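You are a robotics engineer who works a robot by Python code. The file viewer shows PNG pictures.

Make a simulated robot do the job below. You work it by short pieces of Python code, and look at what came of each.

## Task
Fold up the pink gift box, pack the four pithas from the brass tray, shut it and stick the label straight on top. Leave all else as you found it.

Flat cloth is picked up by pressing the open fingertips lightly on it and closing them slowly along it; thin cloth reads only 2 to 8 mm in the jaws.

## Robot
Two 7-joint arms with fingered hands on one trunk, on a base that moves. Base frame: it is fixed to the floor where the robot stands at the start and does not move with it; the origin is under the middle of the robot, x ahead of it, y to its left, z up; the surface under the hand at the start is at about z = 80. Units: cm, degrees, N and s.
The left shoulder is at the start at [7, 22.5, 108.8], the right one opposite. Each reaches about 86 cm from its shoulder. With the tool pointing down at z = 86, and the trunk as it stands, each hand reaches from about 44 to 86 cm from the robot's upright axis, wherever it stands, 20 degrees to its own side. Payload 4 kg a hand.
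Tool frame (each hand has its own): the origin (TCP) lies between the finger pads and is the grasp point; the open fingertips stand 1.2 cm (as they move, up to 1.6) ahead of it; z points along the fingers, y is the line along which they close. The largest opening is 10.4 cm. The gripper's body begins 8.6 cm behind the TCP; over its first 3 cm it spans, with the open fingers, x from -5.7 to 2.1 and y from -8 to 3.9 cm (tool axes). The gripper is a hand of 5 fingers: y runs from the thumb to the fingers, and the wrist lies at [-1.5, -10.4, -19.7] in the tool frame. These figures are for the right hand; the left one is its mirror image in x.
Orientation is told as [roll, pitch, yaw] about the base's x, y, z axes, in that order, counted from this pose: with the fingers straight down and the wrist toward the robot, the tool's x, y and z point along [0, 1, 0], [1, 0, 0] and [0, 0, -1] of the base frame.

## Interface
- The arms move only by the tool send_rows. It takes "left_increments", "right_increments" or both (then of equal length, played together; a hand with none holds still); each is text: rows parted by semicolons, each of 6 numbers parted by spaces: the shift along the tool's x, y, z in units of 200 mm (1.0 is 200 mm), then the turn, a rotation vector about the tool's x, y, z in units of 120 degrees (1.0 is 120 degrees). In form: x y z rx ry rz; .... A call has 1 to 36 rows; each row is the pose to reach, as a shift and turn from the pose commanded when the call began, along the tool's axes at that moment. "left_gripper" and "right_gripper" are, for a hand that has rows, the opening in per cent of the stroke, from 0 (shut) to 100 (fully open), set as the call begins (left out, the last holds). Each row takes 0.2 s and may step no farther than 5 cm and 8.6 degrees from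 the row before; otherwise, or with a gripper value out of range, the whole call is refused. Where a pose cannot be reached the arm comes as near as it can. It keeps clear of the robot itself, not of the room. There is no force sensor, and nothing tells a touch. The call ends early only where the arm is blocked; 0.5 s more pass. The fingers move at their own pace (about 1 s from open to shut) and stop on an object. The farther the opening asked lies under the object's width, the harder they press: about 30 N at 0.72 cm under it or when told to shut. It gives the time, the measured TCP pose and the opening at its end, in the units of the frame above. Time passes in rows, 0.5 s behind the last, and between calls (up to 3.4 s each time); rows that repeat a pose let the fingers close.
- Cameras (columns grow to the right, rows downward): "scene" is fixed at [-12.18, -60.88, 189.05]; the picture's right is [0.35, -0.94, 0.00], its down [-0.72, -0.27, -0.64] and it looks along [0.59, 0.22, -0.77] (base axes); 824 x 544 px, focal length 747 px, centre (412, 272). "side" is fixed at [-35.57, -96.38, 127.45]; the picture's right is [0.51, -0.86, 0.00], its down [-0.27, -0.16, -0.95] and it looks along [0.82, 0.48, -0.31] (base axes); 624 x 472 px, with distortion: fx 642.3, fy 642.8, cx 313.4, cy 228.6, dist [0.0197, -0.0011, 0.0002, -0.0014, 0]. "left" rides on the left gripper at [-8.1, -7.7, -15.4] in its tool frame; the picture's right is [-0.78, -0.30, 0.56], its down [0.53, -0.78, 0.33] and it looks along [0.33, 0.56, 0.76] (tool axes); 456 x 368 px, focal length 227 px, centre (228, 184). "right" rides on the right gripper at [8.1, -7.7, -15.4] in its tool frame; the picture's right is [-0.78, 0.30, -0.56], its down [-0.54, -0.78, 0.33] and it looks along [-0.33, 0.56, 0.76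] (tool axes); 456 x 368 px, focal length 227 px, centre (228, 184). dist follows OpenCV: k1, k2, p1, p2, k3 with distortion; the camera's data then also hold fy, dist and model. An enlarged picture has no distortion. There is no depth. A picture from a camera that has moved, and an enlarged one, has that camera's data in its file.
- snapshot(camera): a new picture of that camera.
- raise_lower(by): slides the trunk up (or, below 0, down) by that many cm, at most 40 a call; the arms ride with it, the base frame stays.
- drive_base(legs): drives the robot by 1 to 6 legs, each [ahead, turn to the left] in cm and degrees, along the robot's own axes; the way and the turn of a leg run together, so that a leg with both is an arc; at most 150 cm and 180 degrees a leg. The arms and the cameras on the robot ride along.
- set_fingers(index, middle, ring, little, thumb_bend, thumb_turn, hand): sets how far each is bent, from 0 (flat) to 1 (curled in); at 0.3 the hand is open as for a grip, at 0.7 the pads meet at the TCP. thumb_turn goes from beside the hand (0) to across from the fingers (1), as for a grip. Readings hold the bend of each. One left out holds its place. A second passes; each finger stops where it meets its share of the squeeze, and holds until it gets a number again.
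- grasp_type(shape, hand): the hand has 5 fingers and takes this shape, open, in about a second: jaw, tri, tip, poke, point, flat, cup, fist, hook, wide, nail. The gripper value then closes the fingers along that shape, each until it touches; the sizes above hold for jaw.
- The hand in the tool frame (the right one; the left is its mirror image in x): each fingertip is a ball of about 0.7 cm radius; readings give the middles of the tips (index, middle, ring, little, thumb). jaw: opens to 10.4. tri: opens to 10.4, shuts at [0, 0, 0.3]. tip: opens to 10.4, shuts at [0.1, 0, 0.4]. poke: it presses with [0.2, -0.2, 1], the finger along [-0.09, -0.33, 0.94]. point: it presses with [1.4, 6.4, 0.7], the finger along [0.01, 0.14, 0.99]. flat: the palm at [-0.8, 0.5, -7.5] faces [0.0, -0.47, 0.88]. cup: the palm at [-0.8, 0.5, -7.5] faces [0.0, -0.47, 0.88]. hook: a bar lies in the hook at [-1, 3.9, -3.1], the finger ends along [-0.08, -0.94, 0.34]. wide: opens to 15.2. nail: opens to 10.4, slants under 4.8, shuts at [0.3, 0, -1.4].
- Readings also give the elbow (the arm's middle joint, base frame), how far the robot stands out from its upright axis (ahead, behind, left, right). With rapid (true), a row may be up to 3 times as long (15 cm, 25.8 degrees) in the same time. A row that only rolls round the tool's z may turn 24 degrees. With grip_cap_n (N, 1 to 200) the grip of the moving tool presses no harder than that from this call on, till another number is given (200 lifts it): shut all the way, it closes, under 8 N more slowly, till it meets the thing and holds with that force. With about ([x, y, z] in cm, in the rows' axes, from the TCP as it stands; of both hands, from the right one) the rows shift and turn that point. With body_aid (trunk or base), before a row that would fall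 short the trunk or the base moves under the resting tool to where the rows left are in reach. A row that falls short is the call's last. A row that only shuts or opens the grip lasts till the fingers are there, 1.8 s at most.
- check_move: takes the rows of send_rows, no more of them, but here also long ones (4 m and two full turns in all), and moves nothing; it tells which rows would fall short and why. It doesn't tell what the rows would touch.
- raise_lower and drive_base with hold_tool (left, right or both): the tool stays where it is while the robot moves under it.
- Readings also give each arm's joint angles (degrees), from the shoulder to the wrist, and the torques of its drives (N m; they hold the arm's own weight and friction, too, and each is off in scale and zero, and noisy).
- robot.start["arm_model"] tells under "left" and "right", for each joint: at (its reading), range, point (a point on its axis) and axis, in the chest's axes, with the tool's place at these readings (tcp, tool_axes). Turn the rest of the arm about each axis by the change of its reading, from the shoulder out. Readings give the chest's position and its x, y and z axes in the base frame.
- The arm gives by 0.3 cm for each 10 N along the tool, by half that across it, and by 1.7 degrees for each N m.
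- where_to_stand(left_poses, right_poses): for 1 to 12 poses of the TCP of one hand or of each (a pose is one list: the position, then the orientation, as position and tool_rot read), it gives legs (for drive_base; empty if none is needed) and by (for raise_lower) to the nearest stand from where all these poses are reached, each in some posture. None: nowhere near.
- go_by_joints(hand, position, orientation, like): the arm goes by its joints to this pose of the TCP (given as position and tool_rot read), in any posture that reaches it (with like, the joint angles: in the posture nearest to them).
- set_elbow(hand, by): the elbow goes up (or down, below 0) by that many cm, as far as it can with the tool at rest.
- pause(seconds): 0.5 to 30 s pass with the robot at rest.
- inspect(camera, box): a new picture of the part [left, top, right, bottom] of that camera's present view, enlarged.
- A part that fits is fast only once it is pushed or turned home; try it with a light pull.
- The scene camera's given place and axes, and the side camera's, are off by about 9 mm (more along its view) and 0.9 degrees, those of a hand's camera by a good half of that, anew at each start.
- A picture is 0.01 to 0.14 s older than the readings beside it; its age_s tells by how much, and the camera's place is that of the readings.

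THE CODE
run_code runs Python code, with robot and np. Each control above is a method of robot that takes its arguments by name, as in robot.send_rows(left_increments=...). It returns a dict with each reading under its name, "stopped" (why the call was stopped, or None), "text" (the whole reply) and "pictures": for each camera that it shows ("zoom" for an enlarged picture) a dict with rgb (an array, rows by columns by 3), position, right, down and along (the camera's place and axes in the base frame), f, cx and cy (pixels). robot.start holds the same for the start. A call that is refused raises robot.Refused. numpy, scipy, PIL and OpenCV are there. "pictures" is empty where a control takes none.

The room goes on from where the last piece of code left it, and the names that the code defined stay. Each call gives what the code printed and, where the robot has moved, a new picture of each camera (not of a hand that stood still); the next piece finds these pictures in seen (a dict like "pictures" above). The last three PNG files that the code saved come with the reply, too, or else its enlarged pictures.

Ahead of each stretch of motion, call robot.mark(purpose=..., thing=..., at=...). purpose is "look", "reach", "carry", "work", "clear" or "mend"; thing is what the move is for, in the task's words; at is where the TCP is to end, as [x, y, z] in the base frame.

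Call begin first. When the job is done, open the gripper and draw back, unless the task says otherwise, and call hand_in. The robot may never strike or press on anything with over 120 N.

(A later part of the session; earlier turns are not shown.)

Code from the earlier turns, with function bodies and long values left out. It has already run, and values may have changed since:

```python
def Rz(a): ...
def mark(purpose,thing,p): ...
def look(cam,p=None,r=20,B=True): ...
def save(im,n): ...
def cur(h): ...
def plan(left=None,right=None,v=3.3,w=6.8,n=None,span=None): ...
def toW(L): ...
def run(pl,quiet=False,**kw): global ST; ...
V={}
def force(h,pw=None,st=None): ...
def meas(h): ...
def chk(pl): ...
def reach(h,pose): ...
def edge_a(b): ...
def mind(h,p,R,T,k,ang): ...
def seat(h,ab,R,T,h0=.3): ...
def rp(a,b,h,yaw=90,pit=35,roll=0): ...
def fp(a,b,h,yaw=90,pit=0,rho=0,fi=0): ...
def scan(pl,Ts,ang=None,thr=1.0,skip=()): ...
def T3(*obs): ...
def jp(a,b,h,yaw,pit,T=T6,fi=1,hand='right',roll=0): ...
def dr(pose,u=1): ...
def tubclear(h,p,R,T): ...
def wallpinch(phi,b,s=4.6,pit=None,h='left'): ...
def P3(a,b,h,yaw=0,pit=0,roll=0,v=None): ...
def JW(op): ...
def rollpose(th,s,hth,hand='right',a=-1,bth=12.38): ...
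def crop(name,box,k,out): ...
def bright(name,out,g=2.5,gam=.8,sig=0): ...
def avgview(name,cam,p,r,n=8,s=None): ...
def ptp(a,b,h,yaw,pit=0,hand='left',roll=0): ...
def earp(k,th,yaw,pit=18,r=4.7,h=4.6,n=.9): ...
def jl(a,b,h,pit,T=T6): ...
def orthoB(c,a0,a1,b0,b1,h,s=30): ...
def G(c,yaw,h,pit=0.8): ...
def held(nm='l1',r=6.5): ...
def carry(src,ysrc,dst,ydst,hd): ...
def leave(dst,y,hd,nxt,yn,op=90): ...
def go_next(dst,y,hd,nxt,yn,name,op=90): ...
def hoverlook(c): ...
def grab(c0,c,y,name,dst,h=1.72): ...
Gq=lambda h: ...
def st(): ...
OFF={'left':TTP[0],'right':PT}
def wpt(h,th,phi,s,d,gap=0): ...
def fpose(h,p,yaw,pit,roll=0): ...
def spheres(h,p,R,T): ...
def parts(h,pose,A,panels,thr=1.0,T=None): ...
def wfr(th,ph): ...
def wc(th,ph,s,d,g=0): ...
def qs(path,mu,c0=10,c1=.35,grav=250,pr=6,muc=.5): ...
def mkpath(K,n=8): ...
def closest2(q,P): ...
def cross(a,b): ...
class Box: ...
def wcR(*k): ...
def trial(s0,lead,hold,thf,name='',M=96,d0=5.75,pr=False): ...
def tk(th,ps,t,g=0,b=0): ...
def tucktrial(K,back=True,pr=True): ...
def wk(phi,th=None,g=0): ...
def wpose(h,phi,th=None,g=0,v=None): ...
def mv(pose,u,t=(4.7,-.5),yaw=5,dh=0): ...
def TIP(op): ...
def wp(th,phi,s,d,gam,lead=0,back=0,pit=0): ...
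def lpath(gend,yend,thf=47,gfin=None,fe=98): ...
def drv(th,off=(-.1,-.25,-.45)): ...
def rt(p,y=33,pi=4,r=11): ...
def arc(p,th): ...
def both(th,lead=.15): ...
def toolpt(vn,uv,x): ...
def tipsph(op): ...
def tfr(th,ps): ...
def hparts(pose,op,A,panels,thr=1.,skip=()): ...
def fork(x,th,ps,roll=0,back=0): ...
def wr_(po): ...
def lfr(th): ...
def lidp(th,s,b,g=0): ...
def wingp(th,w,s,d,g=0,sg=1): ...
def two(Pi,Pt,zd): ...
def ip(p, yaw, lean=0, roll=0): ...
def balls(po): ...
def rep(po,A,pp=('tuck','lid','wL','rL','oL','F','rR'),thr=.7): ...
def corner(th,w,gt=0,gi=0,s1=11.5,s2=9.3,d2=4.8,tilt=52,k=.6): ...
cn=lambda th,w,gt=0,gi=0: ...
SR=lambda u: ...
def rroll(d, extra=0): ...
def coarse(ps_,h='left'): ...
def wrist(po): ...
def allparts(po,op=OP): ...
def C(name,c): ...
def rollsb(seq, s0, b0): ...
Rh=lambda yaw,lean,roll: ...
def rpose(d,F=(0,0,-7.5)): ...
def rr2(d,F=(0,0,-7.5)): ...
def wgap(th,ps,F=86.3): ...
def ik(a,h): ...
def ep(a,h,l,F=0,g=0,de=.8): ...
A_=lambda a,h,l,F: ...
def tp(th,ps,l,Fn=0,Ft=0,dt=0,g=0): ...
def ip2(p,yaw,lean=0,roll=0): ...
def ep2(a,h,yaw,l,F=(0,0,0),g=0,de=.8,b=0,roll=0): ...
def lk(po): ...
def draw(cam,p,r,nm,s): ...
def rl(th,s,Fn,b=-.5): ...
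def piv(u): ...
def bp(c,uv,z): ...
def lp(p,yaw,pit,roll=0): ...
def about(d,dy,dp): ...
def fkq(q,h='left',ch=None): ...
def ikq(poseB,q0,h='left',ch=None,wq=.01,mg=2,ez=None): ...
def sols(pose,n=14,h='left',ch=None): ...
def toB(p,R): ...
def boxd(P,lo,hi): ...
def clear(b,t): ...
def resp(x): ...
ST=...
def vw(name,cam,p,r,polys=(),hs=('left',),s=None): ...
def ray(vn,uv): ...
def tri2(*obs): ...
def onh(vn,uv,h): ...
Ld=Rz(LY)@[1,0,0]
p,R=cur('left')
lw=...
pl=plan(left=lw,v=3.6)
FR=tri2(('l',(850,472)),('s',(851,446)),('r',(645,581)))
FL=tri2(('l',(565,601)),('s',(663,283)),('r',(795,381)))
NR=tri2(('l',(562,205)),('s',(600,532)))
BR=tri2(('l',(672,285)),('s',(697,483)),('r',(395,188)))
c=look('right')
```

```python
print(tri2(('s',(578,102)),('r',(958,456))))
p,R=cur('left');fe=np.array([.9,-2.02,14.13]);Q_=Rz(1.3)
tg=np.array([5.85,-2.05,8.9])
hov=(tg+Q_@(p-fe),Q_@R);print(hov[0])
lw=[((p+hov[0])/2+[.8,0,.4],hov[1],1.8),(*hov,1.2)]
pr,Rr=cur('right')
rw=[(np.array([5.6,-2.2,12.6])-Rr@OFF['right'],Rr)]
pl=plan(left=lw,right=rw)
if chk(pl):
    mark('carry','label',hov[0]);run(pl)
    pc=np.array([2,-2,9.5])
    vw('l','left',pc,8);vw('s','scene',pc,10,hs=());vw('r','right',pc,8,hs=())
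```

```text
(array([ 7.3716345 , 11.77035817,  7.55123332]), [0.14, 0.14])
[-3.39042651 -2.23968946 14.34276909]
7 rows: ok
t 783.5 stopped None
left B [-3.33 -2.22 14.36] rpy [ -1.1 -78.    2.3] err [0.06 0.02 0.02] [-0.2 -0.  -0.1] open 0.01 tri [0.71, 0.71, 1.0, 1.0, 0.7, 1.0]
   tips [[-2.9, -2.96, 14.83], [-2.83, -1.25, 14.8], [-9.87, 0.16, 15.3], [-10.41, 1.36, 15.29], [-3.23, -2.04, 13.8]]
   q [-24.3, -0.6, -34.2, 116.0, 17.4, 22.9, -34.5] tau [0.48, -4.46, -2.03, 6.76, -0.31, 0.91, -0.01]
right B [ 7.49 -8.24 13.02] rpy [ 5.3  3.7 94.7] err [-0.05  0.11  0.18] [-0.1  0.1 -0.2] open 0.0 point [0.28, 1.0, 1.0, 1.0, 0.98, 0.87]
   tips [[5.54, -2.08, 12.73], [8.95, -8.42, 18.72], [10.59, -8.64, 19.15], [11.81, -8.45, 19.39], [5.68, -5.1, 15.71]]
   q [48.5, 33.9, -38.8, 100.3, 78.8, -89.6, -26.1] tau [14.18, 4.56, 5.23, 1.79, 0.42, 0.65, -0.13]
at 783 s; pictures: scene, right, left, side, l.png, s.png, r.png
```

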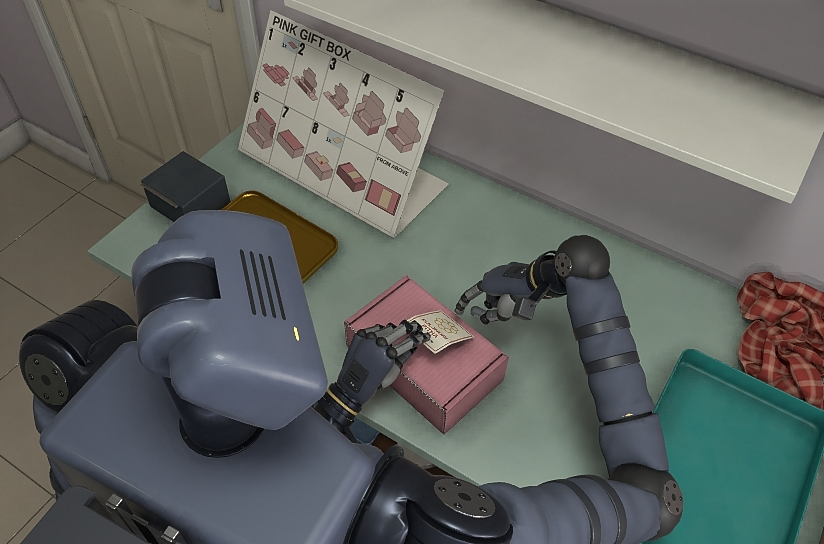

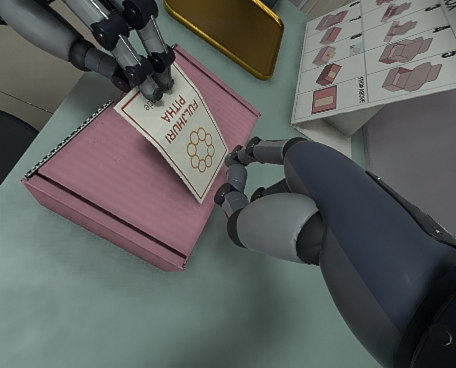

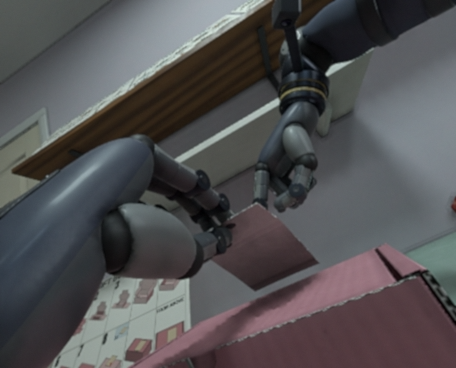

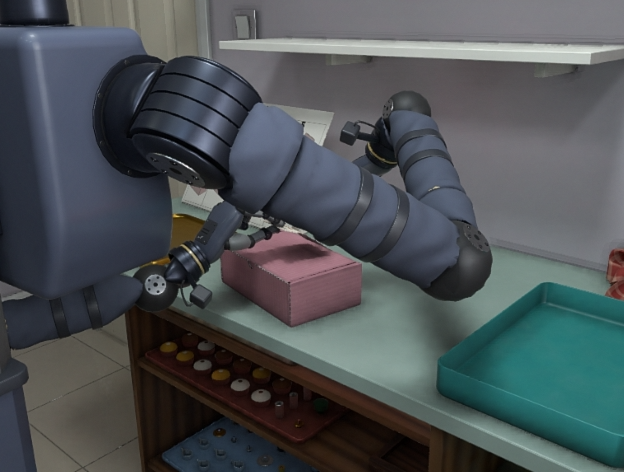

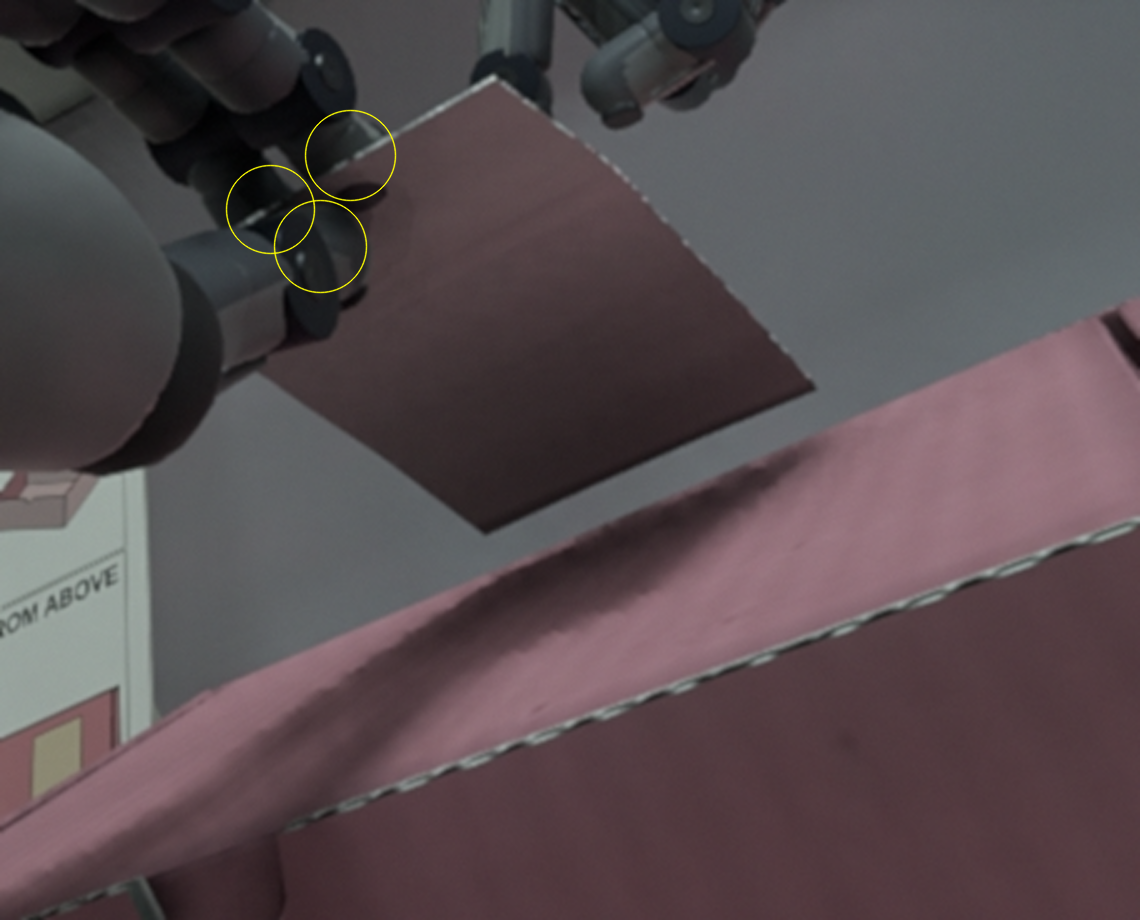

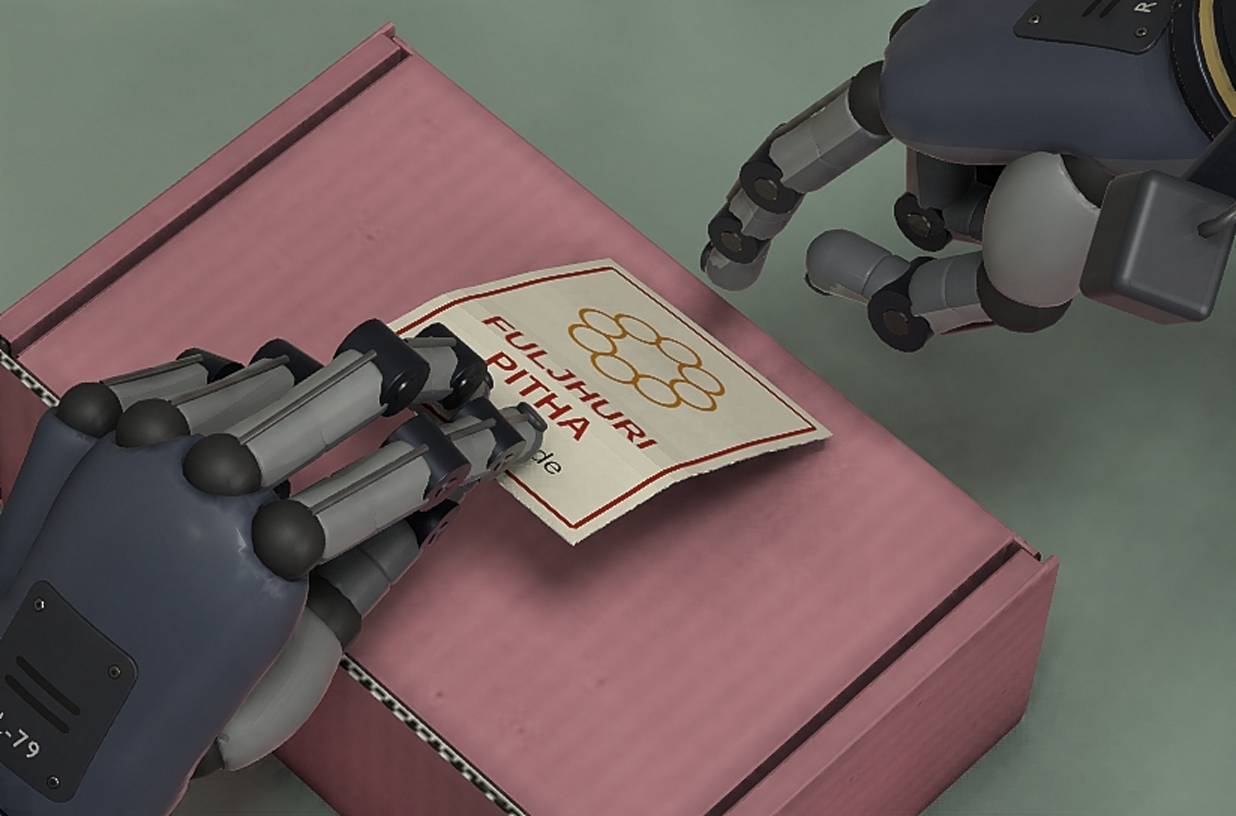

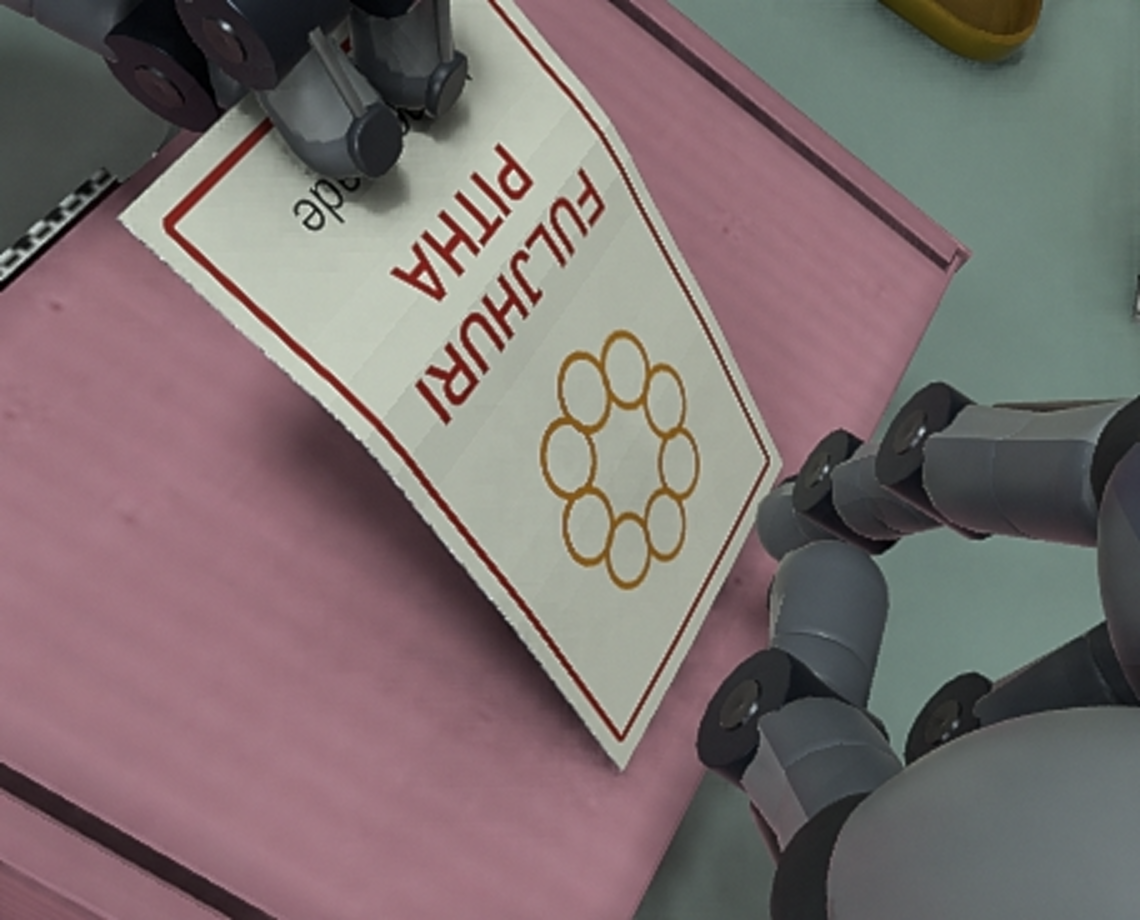

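```python
FR=tri2(('l',(817,388)),('s',(832,437)),('r',(623,772)));FL=tri2(('l',(486,535)),('s',(611,259)),('r',(783,463)));NR=tri2(('l',(493,73)),('s',(574,545)),('r',(117,217)))
for n,x in zip('FR FL NR'.split(),(FR,FL,NR)): print(n,x[0].round(2),x[1])
print('lid rear edge s',onh('s',(412,53),7.85),onh('s',(1008,540),7.85),'r',onh('r',(950,290),7.85),onh('r',(640,905),7.85))
print('lid rear right corner',tri2(('s',(1008,540)),('l',(1100,317))))
print('far edge s',onh('s',(611,259),8.9),onh('s',(832,437),8.9),'r',onh('r',(783,463),8.9),onh('r',(623,772),8.9))
for k in ('s','r'): save(orthoB(V[k][0],2,9,-12,12,8.4,50),'o'+k)
```

```text
FR [ 5.62 -5.79  8.69] [0.22, 0.03, 0.22]
FL [5.44 1.73 8.73] [0.2, 0.11, 0.22]
NR [-3.98 -6.08 14.38] [0.14, 0.07, 0.15]
lid rear edge s [ 7.03620329 10.52792056  7.85460014] [  7.00456634 -10.49676305   7.85460014] r [7.03095004 9.52028216 7.85460014] [ 7.18290131 -7.5487838   7.85460014]
lid rear right corner (array([  7.03312416, -10.41302014,   7.83028426]), [0.07, 0.07])
far edge s [5.46737337 1.67634724 8.90460014] [ 5.53847205 -5.87786802  8.90460014] r [5.36409339 1.2945977  8.90460014] [ 5.58071893 -6.12495565  8.90460014]
at 783 s; pictures: os.png, or.png
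```

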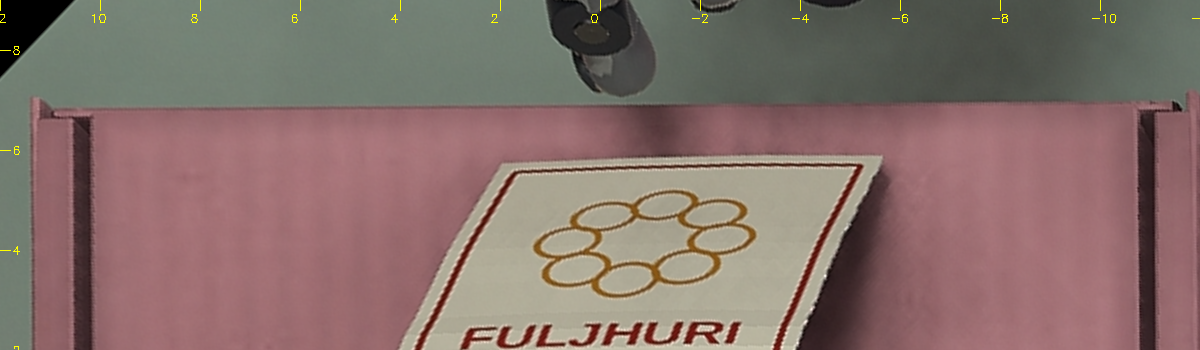

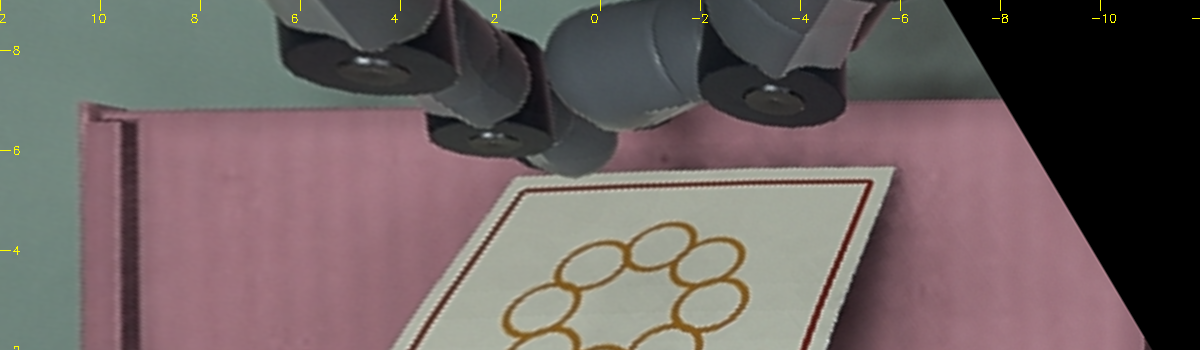

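```python
p,R=cur('left');fe=np.array([5.53,-2.03,8.7]);Q_=Rz(-.8)
p1=fe+Q_@(p-fe)+[.3,0,-.85];R1=Q_@R
lw=[(p1,R1,.45),(p1+[-.78,0,-1.05],R1,.55),(p1+[-1.2,0,-2.1],R1,.5)]
pr,Rr=cur('right')
rw=[(np.array([5.4,-2.05,10.3])-Rr@OFF['right'],Rr)]
pl=plan(left=lw,right=rw,span={'right':(.3,1)})
if chk(pl):
    mark('carry','label',lw[-1][0]);run(pl)
    pc=np.array([1,-2,9.])
    vw('l','left',pc,8);vw('s','scene',pc,10,hs=());vw('r','right',pc,8,hs=())
```

```text
8 rows: ok
t 785.4 stopped None
left B [-4.08 -2.2  11.33] rpy [ -1.5 -77.9   1.8] err [ 0.21 -0.08 -0.06] [-0.3  0.1 -0.1] open 0.01 tri [0.71, 0.71, 1.0, 1.0, 0.7, 1.0]
   tips [[-3.66, -2.94, 11.8], [-3.66, -1.23, 11.75], [-10.58, 0.28, 12.28], [-11.1, 1.5, 12.27], [-3.97, -2.02, 10.77]]
   q [-24.0, 2.4, -34.6, 112.0, 17.5, 28.2, -32.0] tau [0.8, -3.27, -1.62, 7.05, -0.25, 0.88, -0.01]
right B [ 7.18 -8.15 10.76] rpy [ 5.3  3.7 94.7] err [-0.16  0.05  0.22] [-0.1  0.1 -0.2] open 0.0 point [0.28, 1.0, 1.0, 1.0, 0.98, 0.87]
   tips [[5.24, -1.99, 10.47], [8.64, -8.33, 16.46], [10.28, -8.54, 16.89], [11.51, -8.36, 17.13], [5.37, -5.01, 13.45]]
   q [46.0, 34.0, -39.6, 100.0, 77.2, -87.3, -27.5] tau [13.55, 4.75, 4.98, 1.83, 0.43, 0.72, -0.17]
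at 785 s; pictures: scene, right, left, side, l.png, s.png, r.png
```

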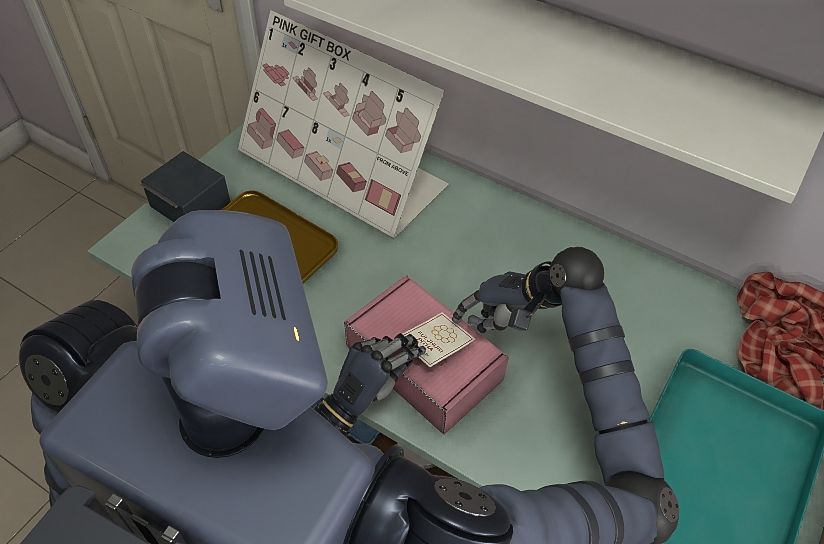

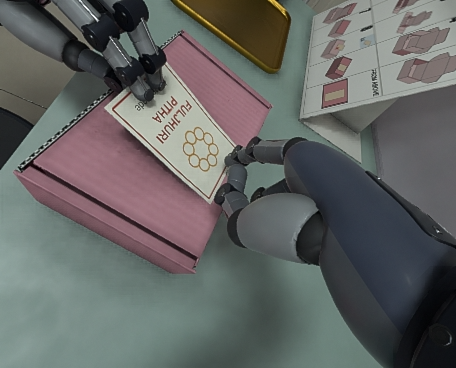

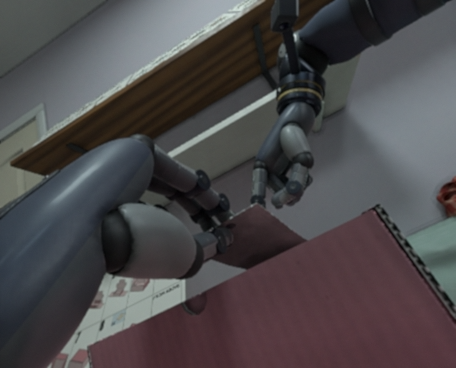

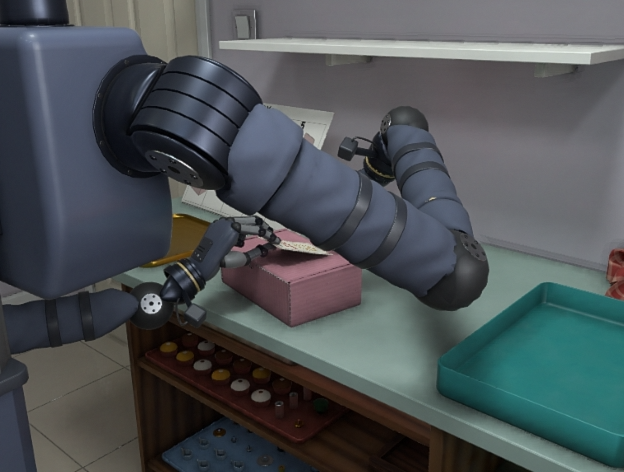

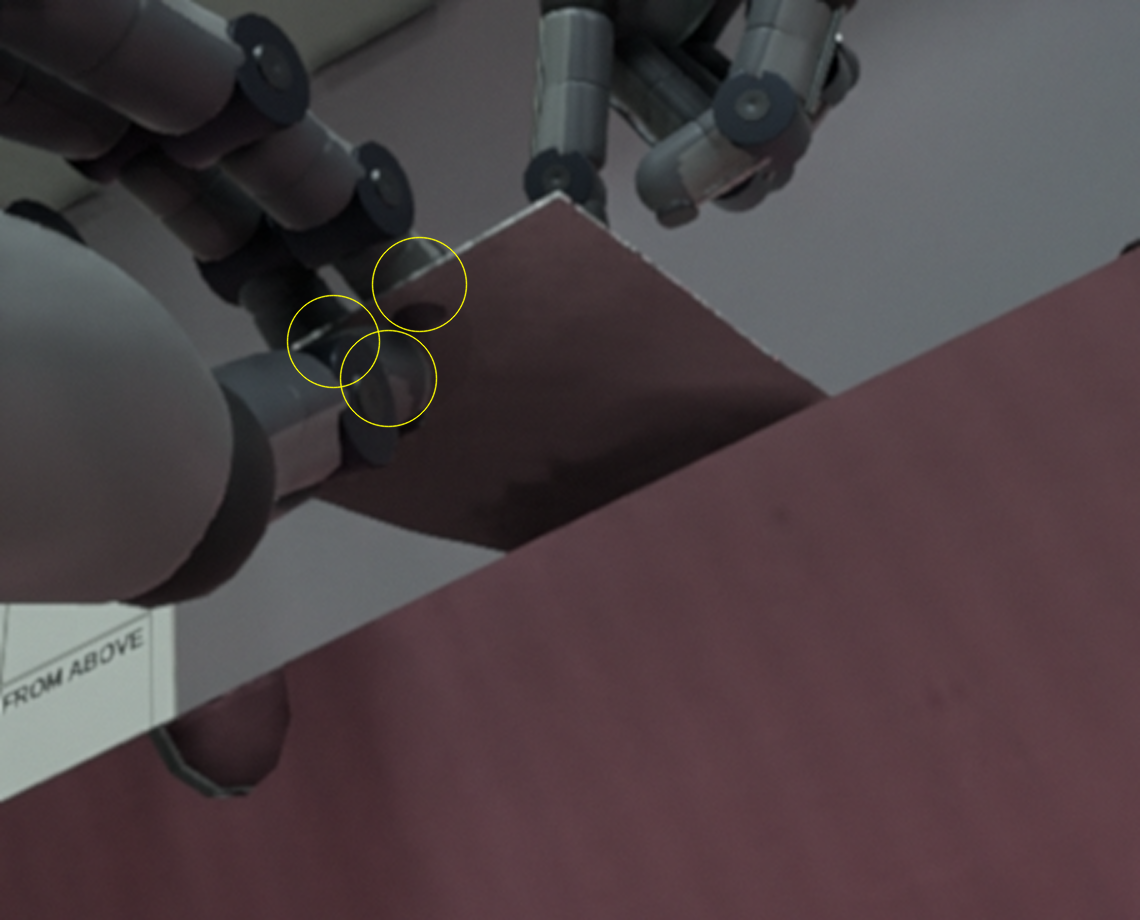

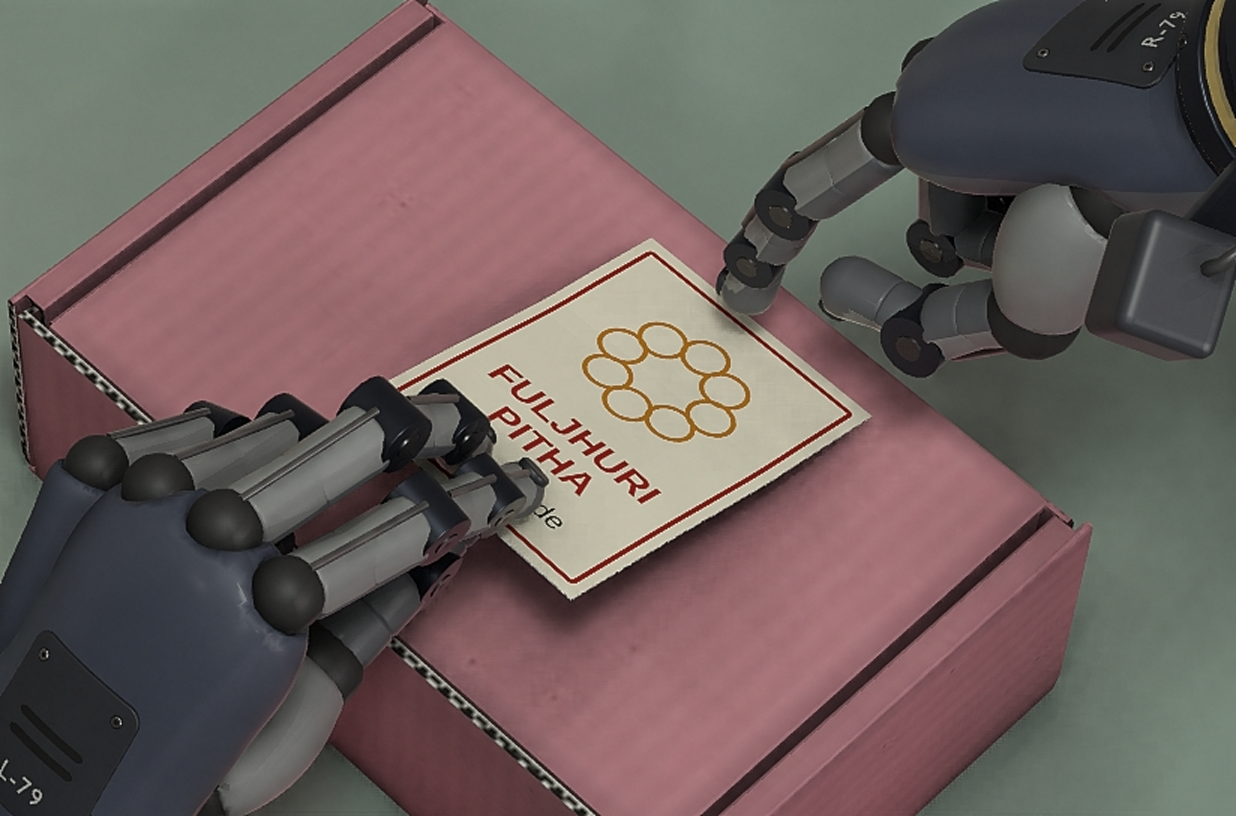

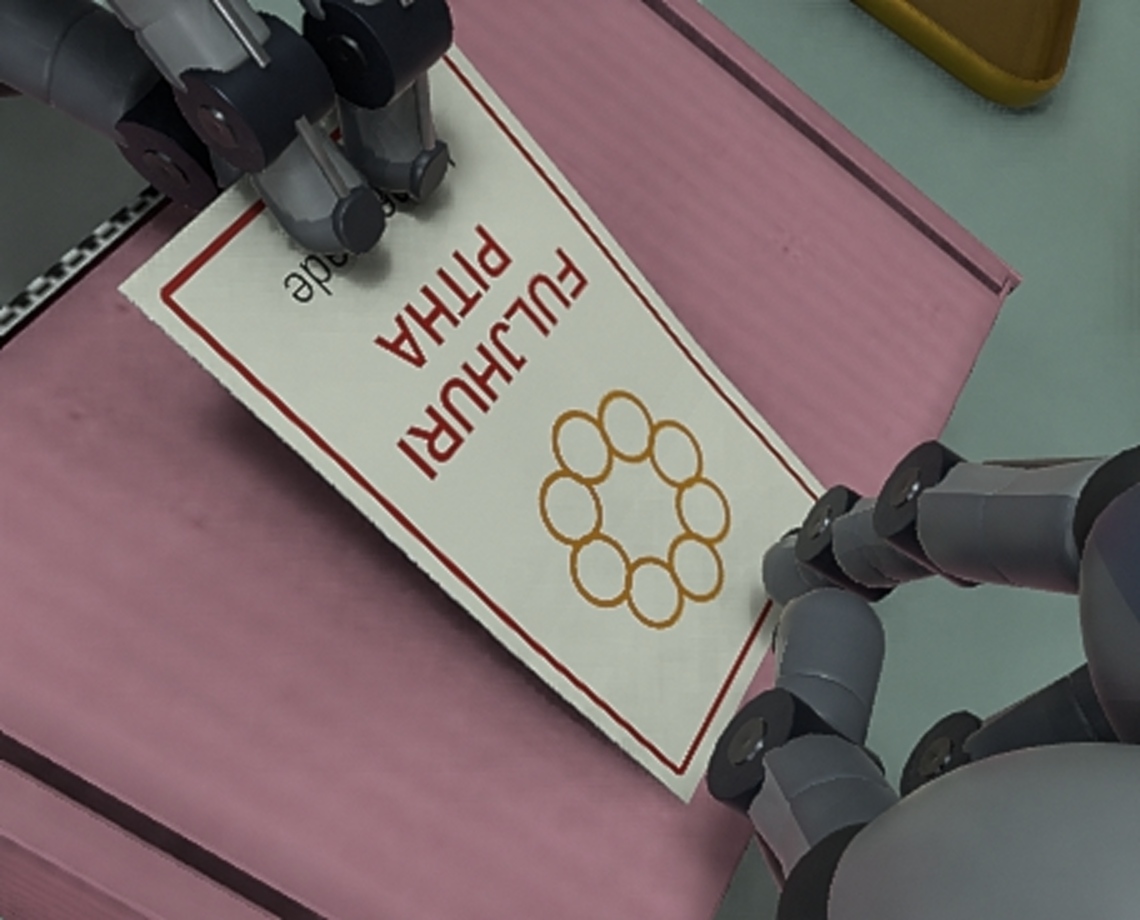

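```python
a,b=onh('s',(652,238),7.9),onh('s',(871,419),7.9);print(a,b,np.degrees(np.arctan2(b[0]-a[0],a[1]-b[1])))
a,b=onh('s',(445,20),7.85),onh('s',(1044,506),7.85);print(a,b,np.degrees(np.arctan2(b[0]-a[0],a[1]-b[1])))
print(tri2(('s',(871,419)),('r',(689,803))),tri2(('s',(571,600)),('r',(117,288)),('l',(560,191))))
save(orthoB(V['s'][0],-8,9,-12,12,7.9,50),'os')
```

```text
[5.89824048 1.7547304  7.90460014] [ 5.87169418 -5.87636214  7.90460014] -0.19931413693836642
[ 7.04257844 10.52881863  7.85460014] [  7.08528972 -10.5280148    7.85460014] 0.11621751634128252
(array([ 6.01979712, -5.69571384,  7.72346381]), [0.1, 0.1]) (array([-4.83800092, -5.90146758, 11.55300677]), [0.05, 0.04, 0.02])
at 785 s; pictures: os.png
```

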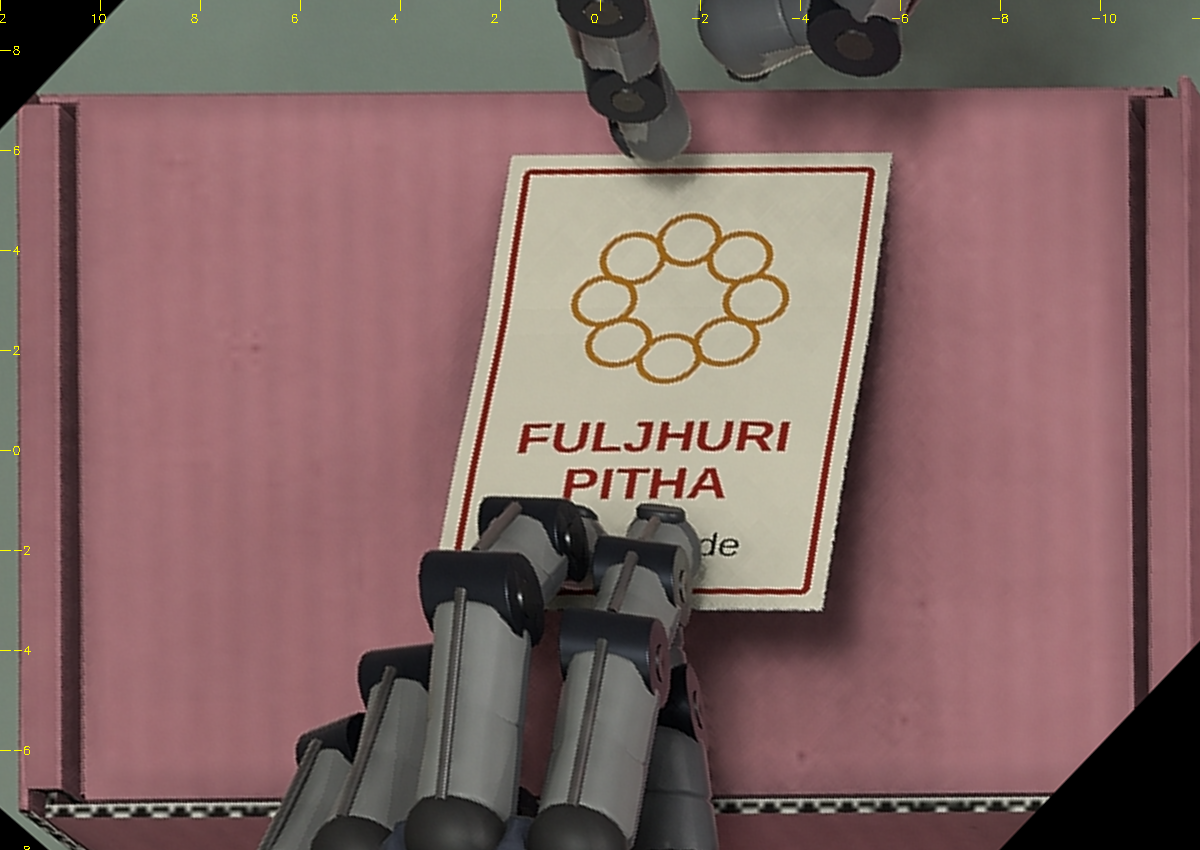

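```python
pr,Rr=cur('right')
rw=[(np.array([5.25,-2.1,8.9])-Rr@OFF['right'],Rr,.7),(np.array([5.25,-2.1,8.05])-Rr@OFF['right'],Rr,.35)]
pl=plan(right=rw)
if chk(pl):
    mark('work','label',rw[-1][0]);run(pl);print(force('right'))
    pc=np.array([1,-2,9.])
    vw('s','scene',pc,10,hs=());vw('r','right',pc,8,hs=())
    a,b=onh('s',(652,238),7.9),onh('s',(871,419),7.9)
```

```text
6 rows: ok
t 787.1 stopped None
left B [-4.06 -2.21 11.34] rpy [ -1.2 -77.8   1.7] err [ 0.23 -0.1  -0.05] [-0.3  0.2  0. ] open 0.01 tri [0.71, 0.71, 1.0, 1.0, 0.7, 1.0]
   tips [[-3.64, -2.95, 11.81], [-3.59, -1.3, 11.78], [-10.57, 0.24, 12.3], [-11.09, 1.46, 12.3], [-3.96, -2.03, 10.78]]
   q [-24.0, 2.4, -34.6, 111.9, 17.5, 28.1, -32.1] tau [0.17, -3.98, -2.0, 7.69, -0.34, 1.02, -0.03]
right B [ 7.06 -8.22  8.79] rpy [ 5.2  3.1 94.8] err [-0.13  0.03  0.5 ] [ 0.5  0.1 -0.1] open 0.0 point [0.28, 1.0, 1.0, 1.0, 0.98, 0.87]
   tips [[5.25, -1.94, 8.66], [8.52, -8.45, 14.49], [10.15, -8.67, 14.92], [11.38, -8.48, 15.17], [5.24, -5.11, 11.52]]
   q [43.7, 34.2, -39.9, 99.6, 76.4, -84.9, -29.5] tau [11.16, 5.51, 3.47, 1.15, 0.01, 0.2, -0.24]
(array([ 0.4, -0.9, -5. ]), array([ 0.11,  1.47, -0.03, -0.74,  0.15,  0.04, -0.11]))
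at 787 s; pictures: scene, right, side, s.png, r.png
```

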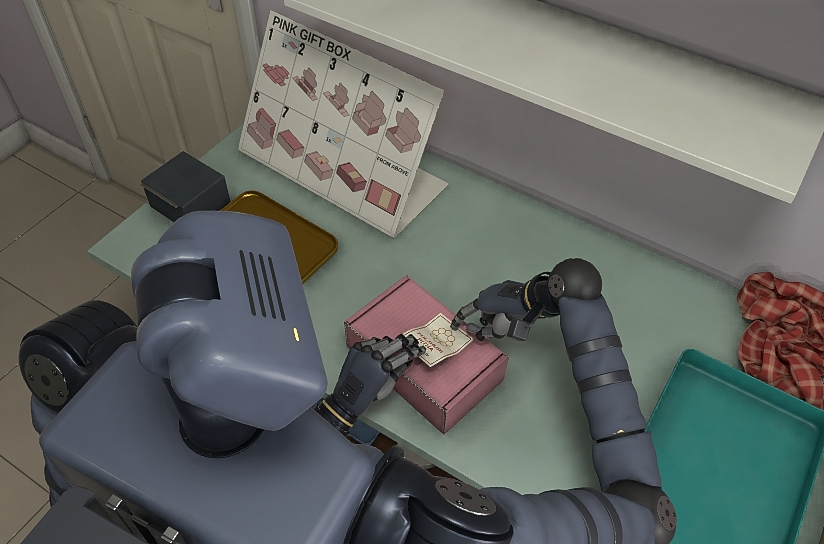

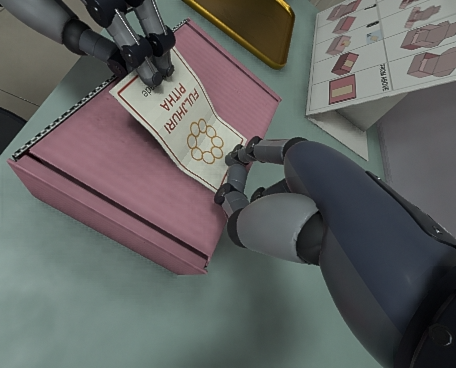

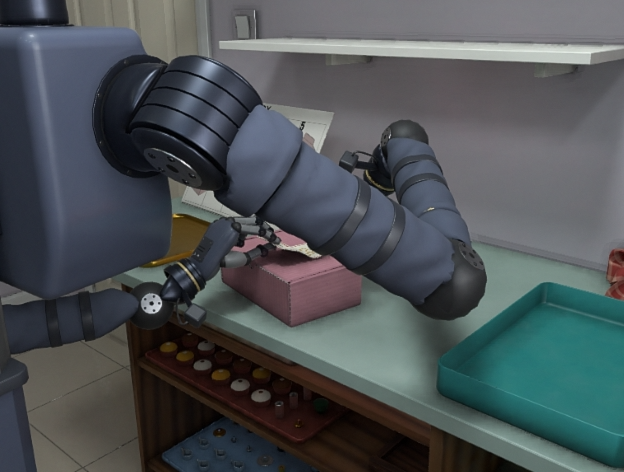

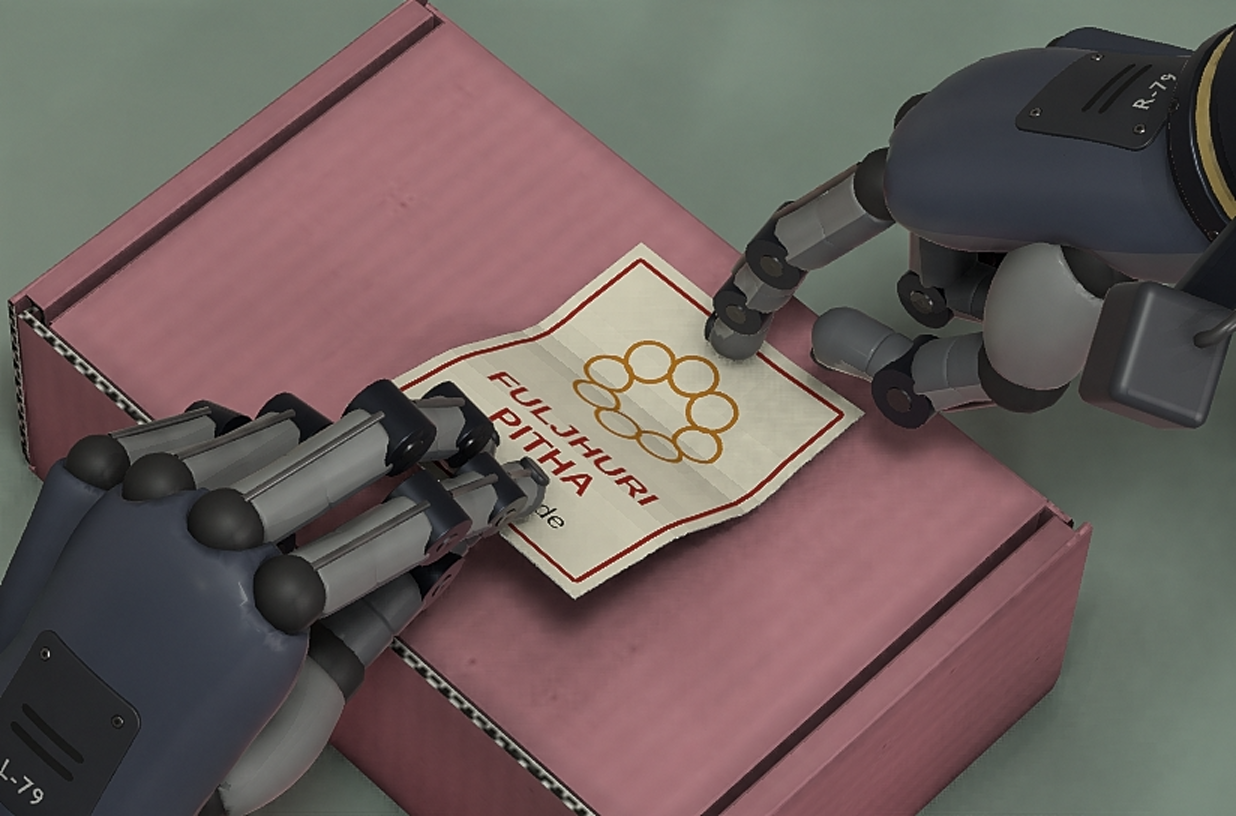

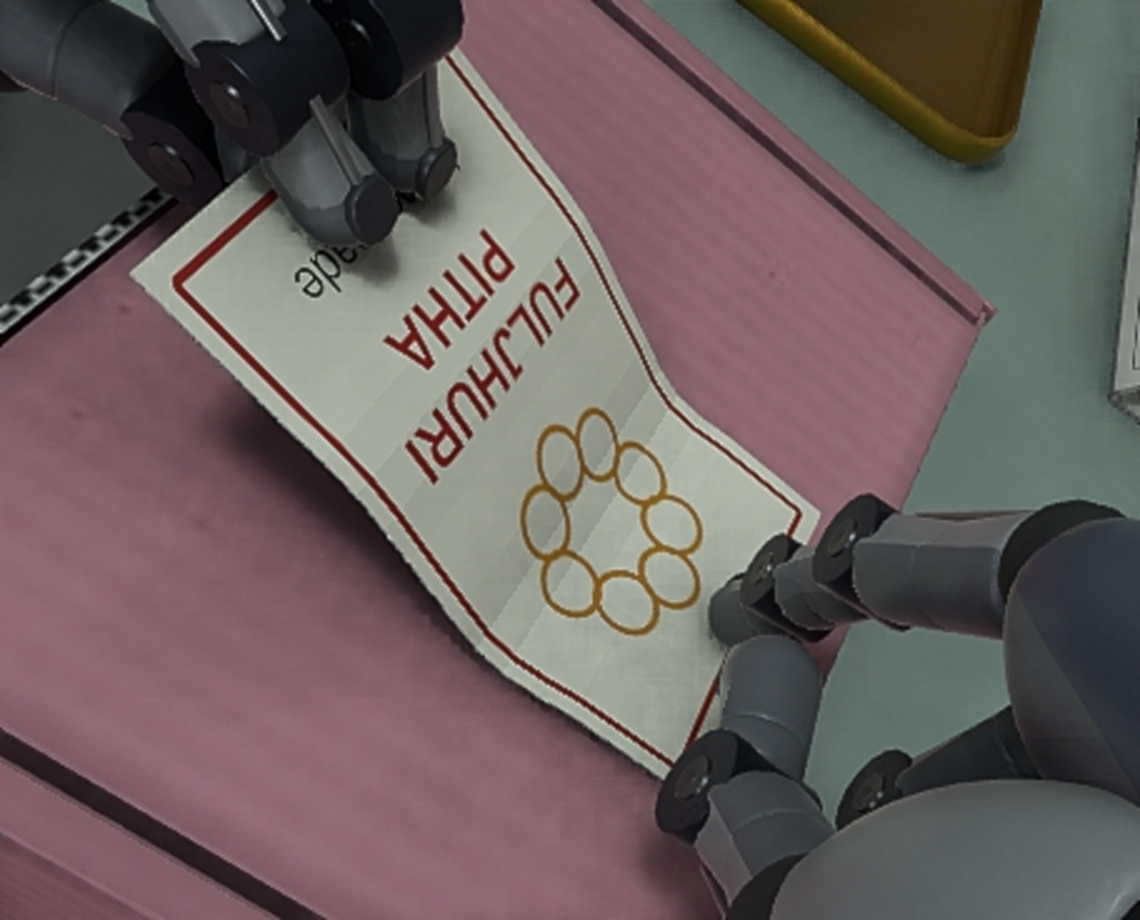

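```python
a,b=onh('s',(641,243),7.9),onh('s',(865,413),7.9);print(a,b,np.degrees(np.arctan2(b[0]-a[0],a[1]-b[1])))
print(tri2(('s',(641,243)),('r',(820,514))),tri2(('s',(576,599)),('r',(131,272))))
print(tri2(('s',(538,325)),('r',(672,390))),tri2(('s',(755,507)),('r',(492,665))))
save(orthoB(V['s'][0],-8,9,-12,12,7.9,50),'os');save(orthoB(V['r'][0],-8,9,-12,12,7.9,50),'or')
vw('d','side',[2,-2,9],7,hs=())
```

```text
[5.58367986 1.83854149 7.90460014] [ 5.89514033 -5.65173368  7.90460014] 2.3811001958222513
(array([5.67788497, 1.91583242, 7.77793896]), [0.02, 0.02]) (array([-4.69297762, -5.93203686, 11.46598897]), [0.05, 0.05])
(array([1.73672278, 1.69163159, 8.21564127]), [0.01, 0.01]) (array([ 1.84681318, -5.72319567,  8.08159152]), [0.02, 0.02])
at 787 s; pictures: os.png, or.png, d.png
```

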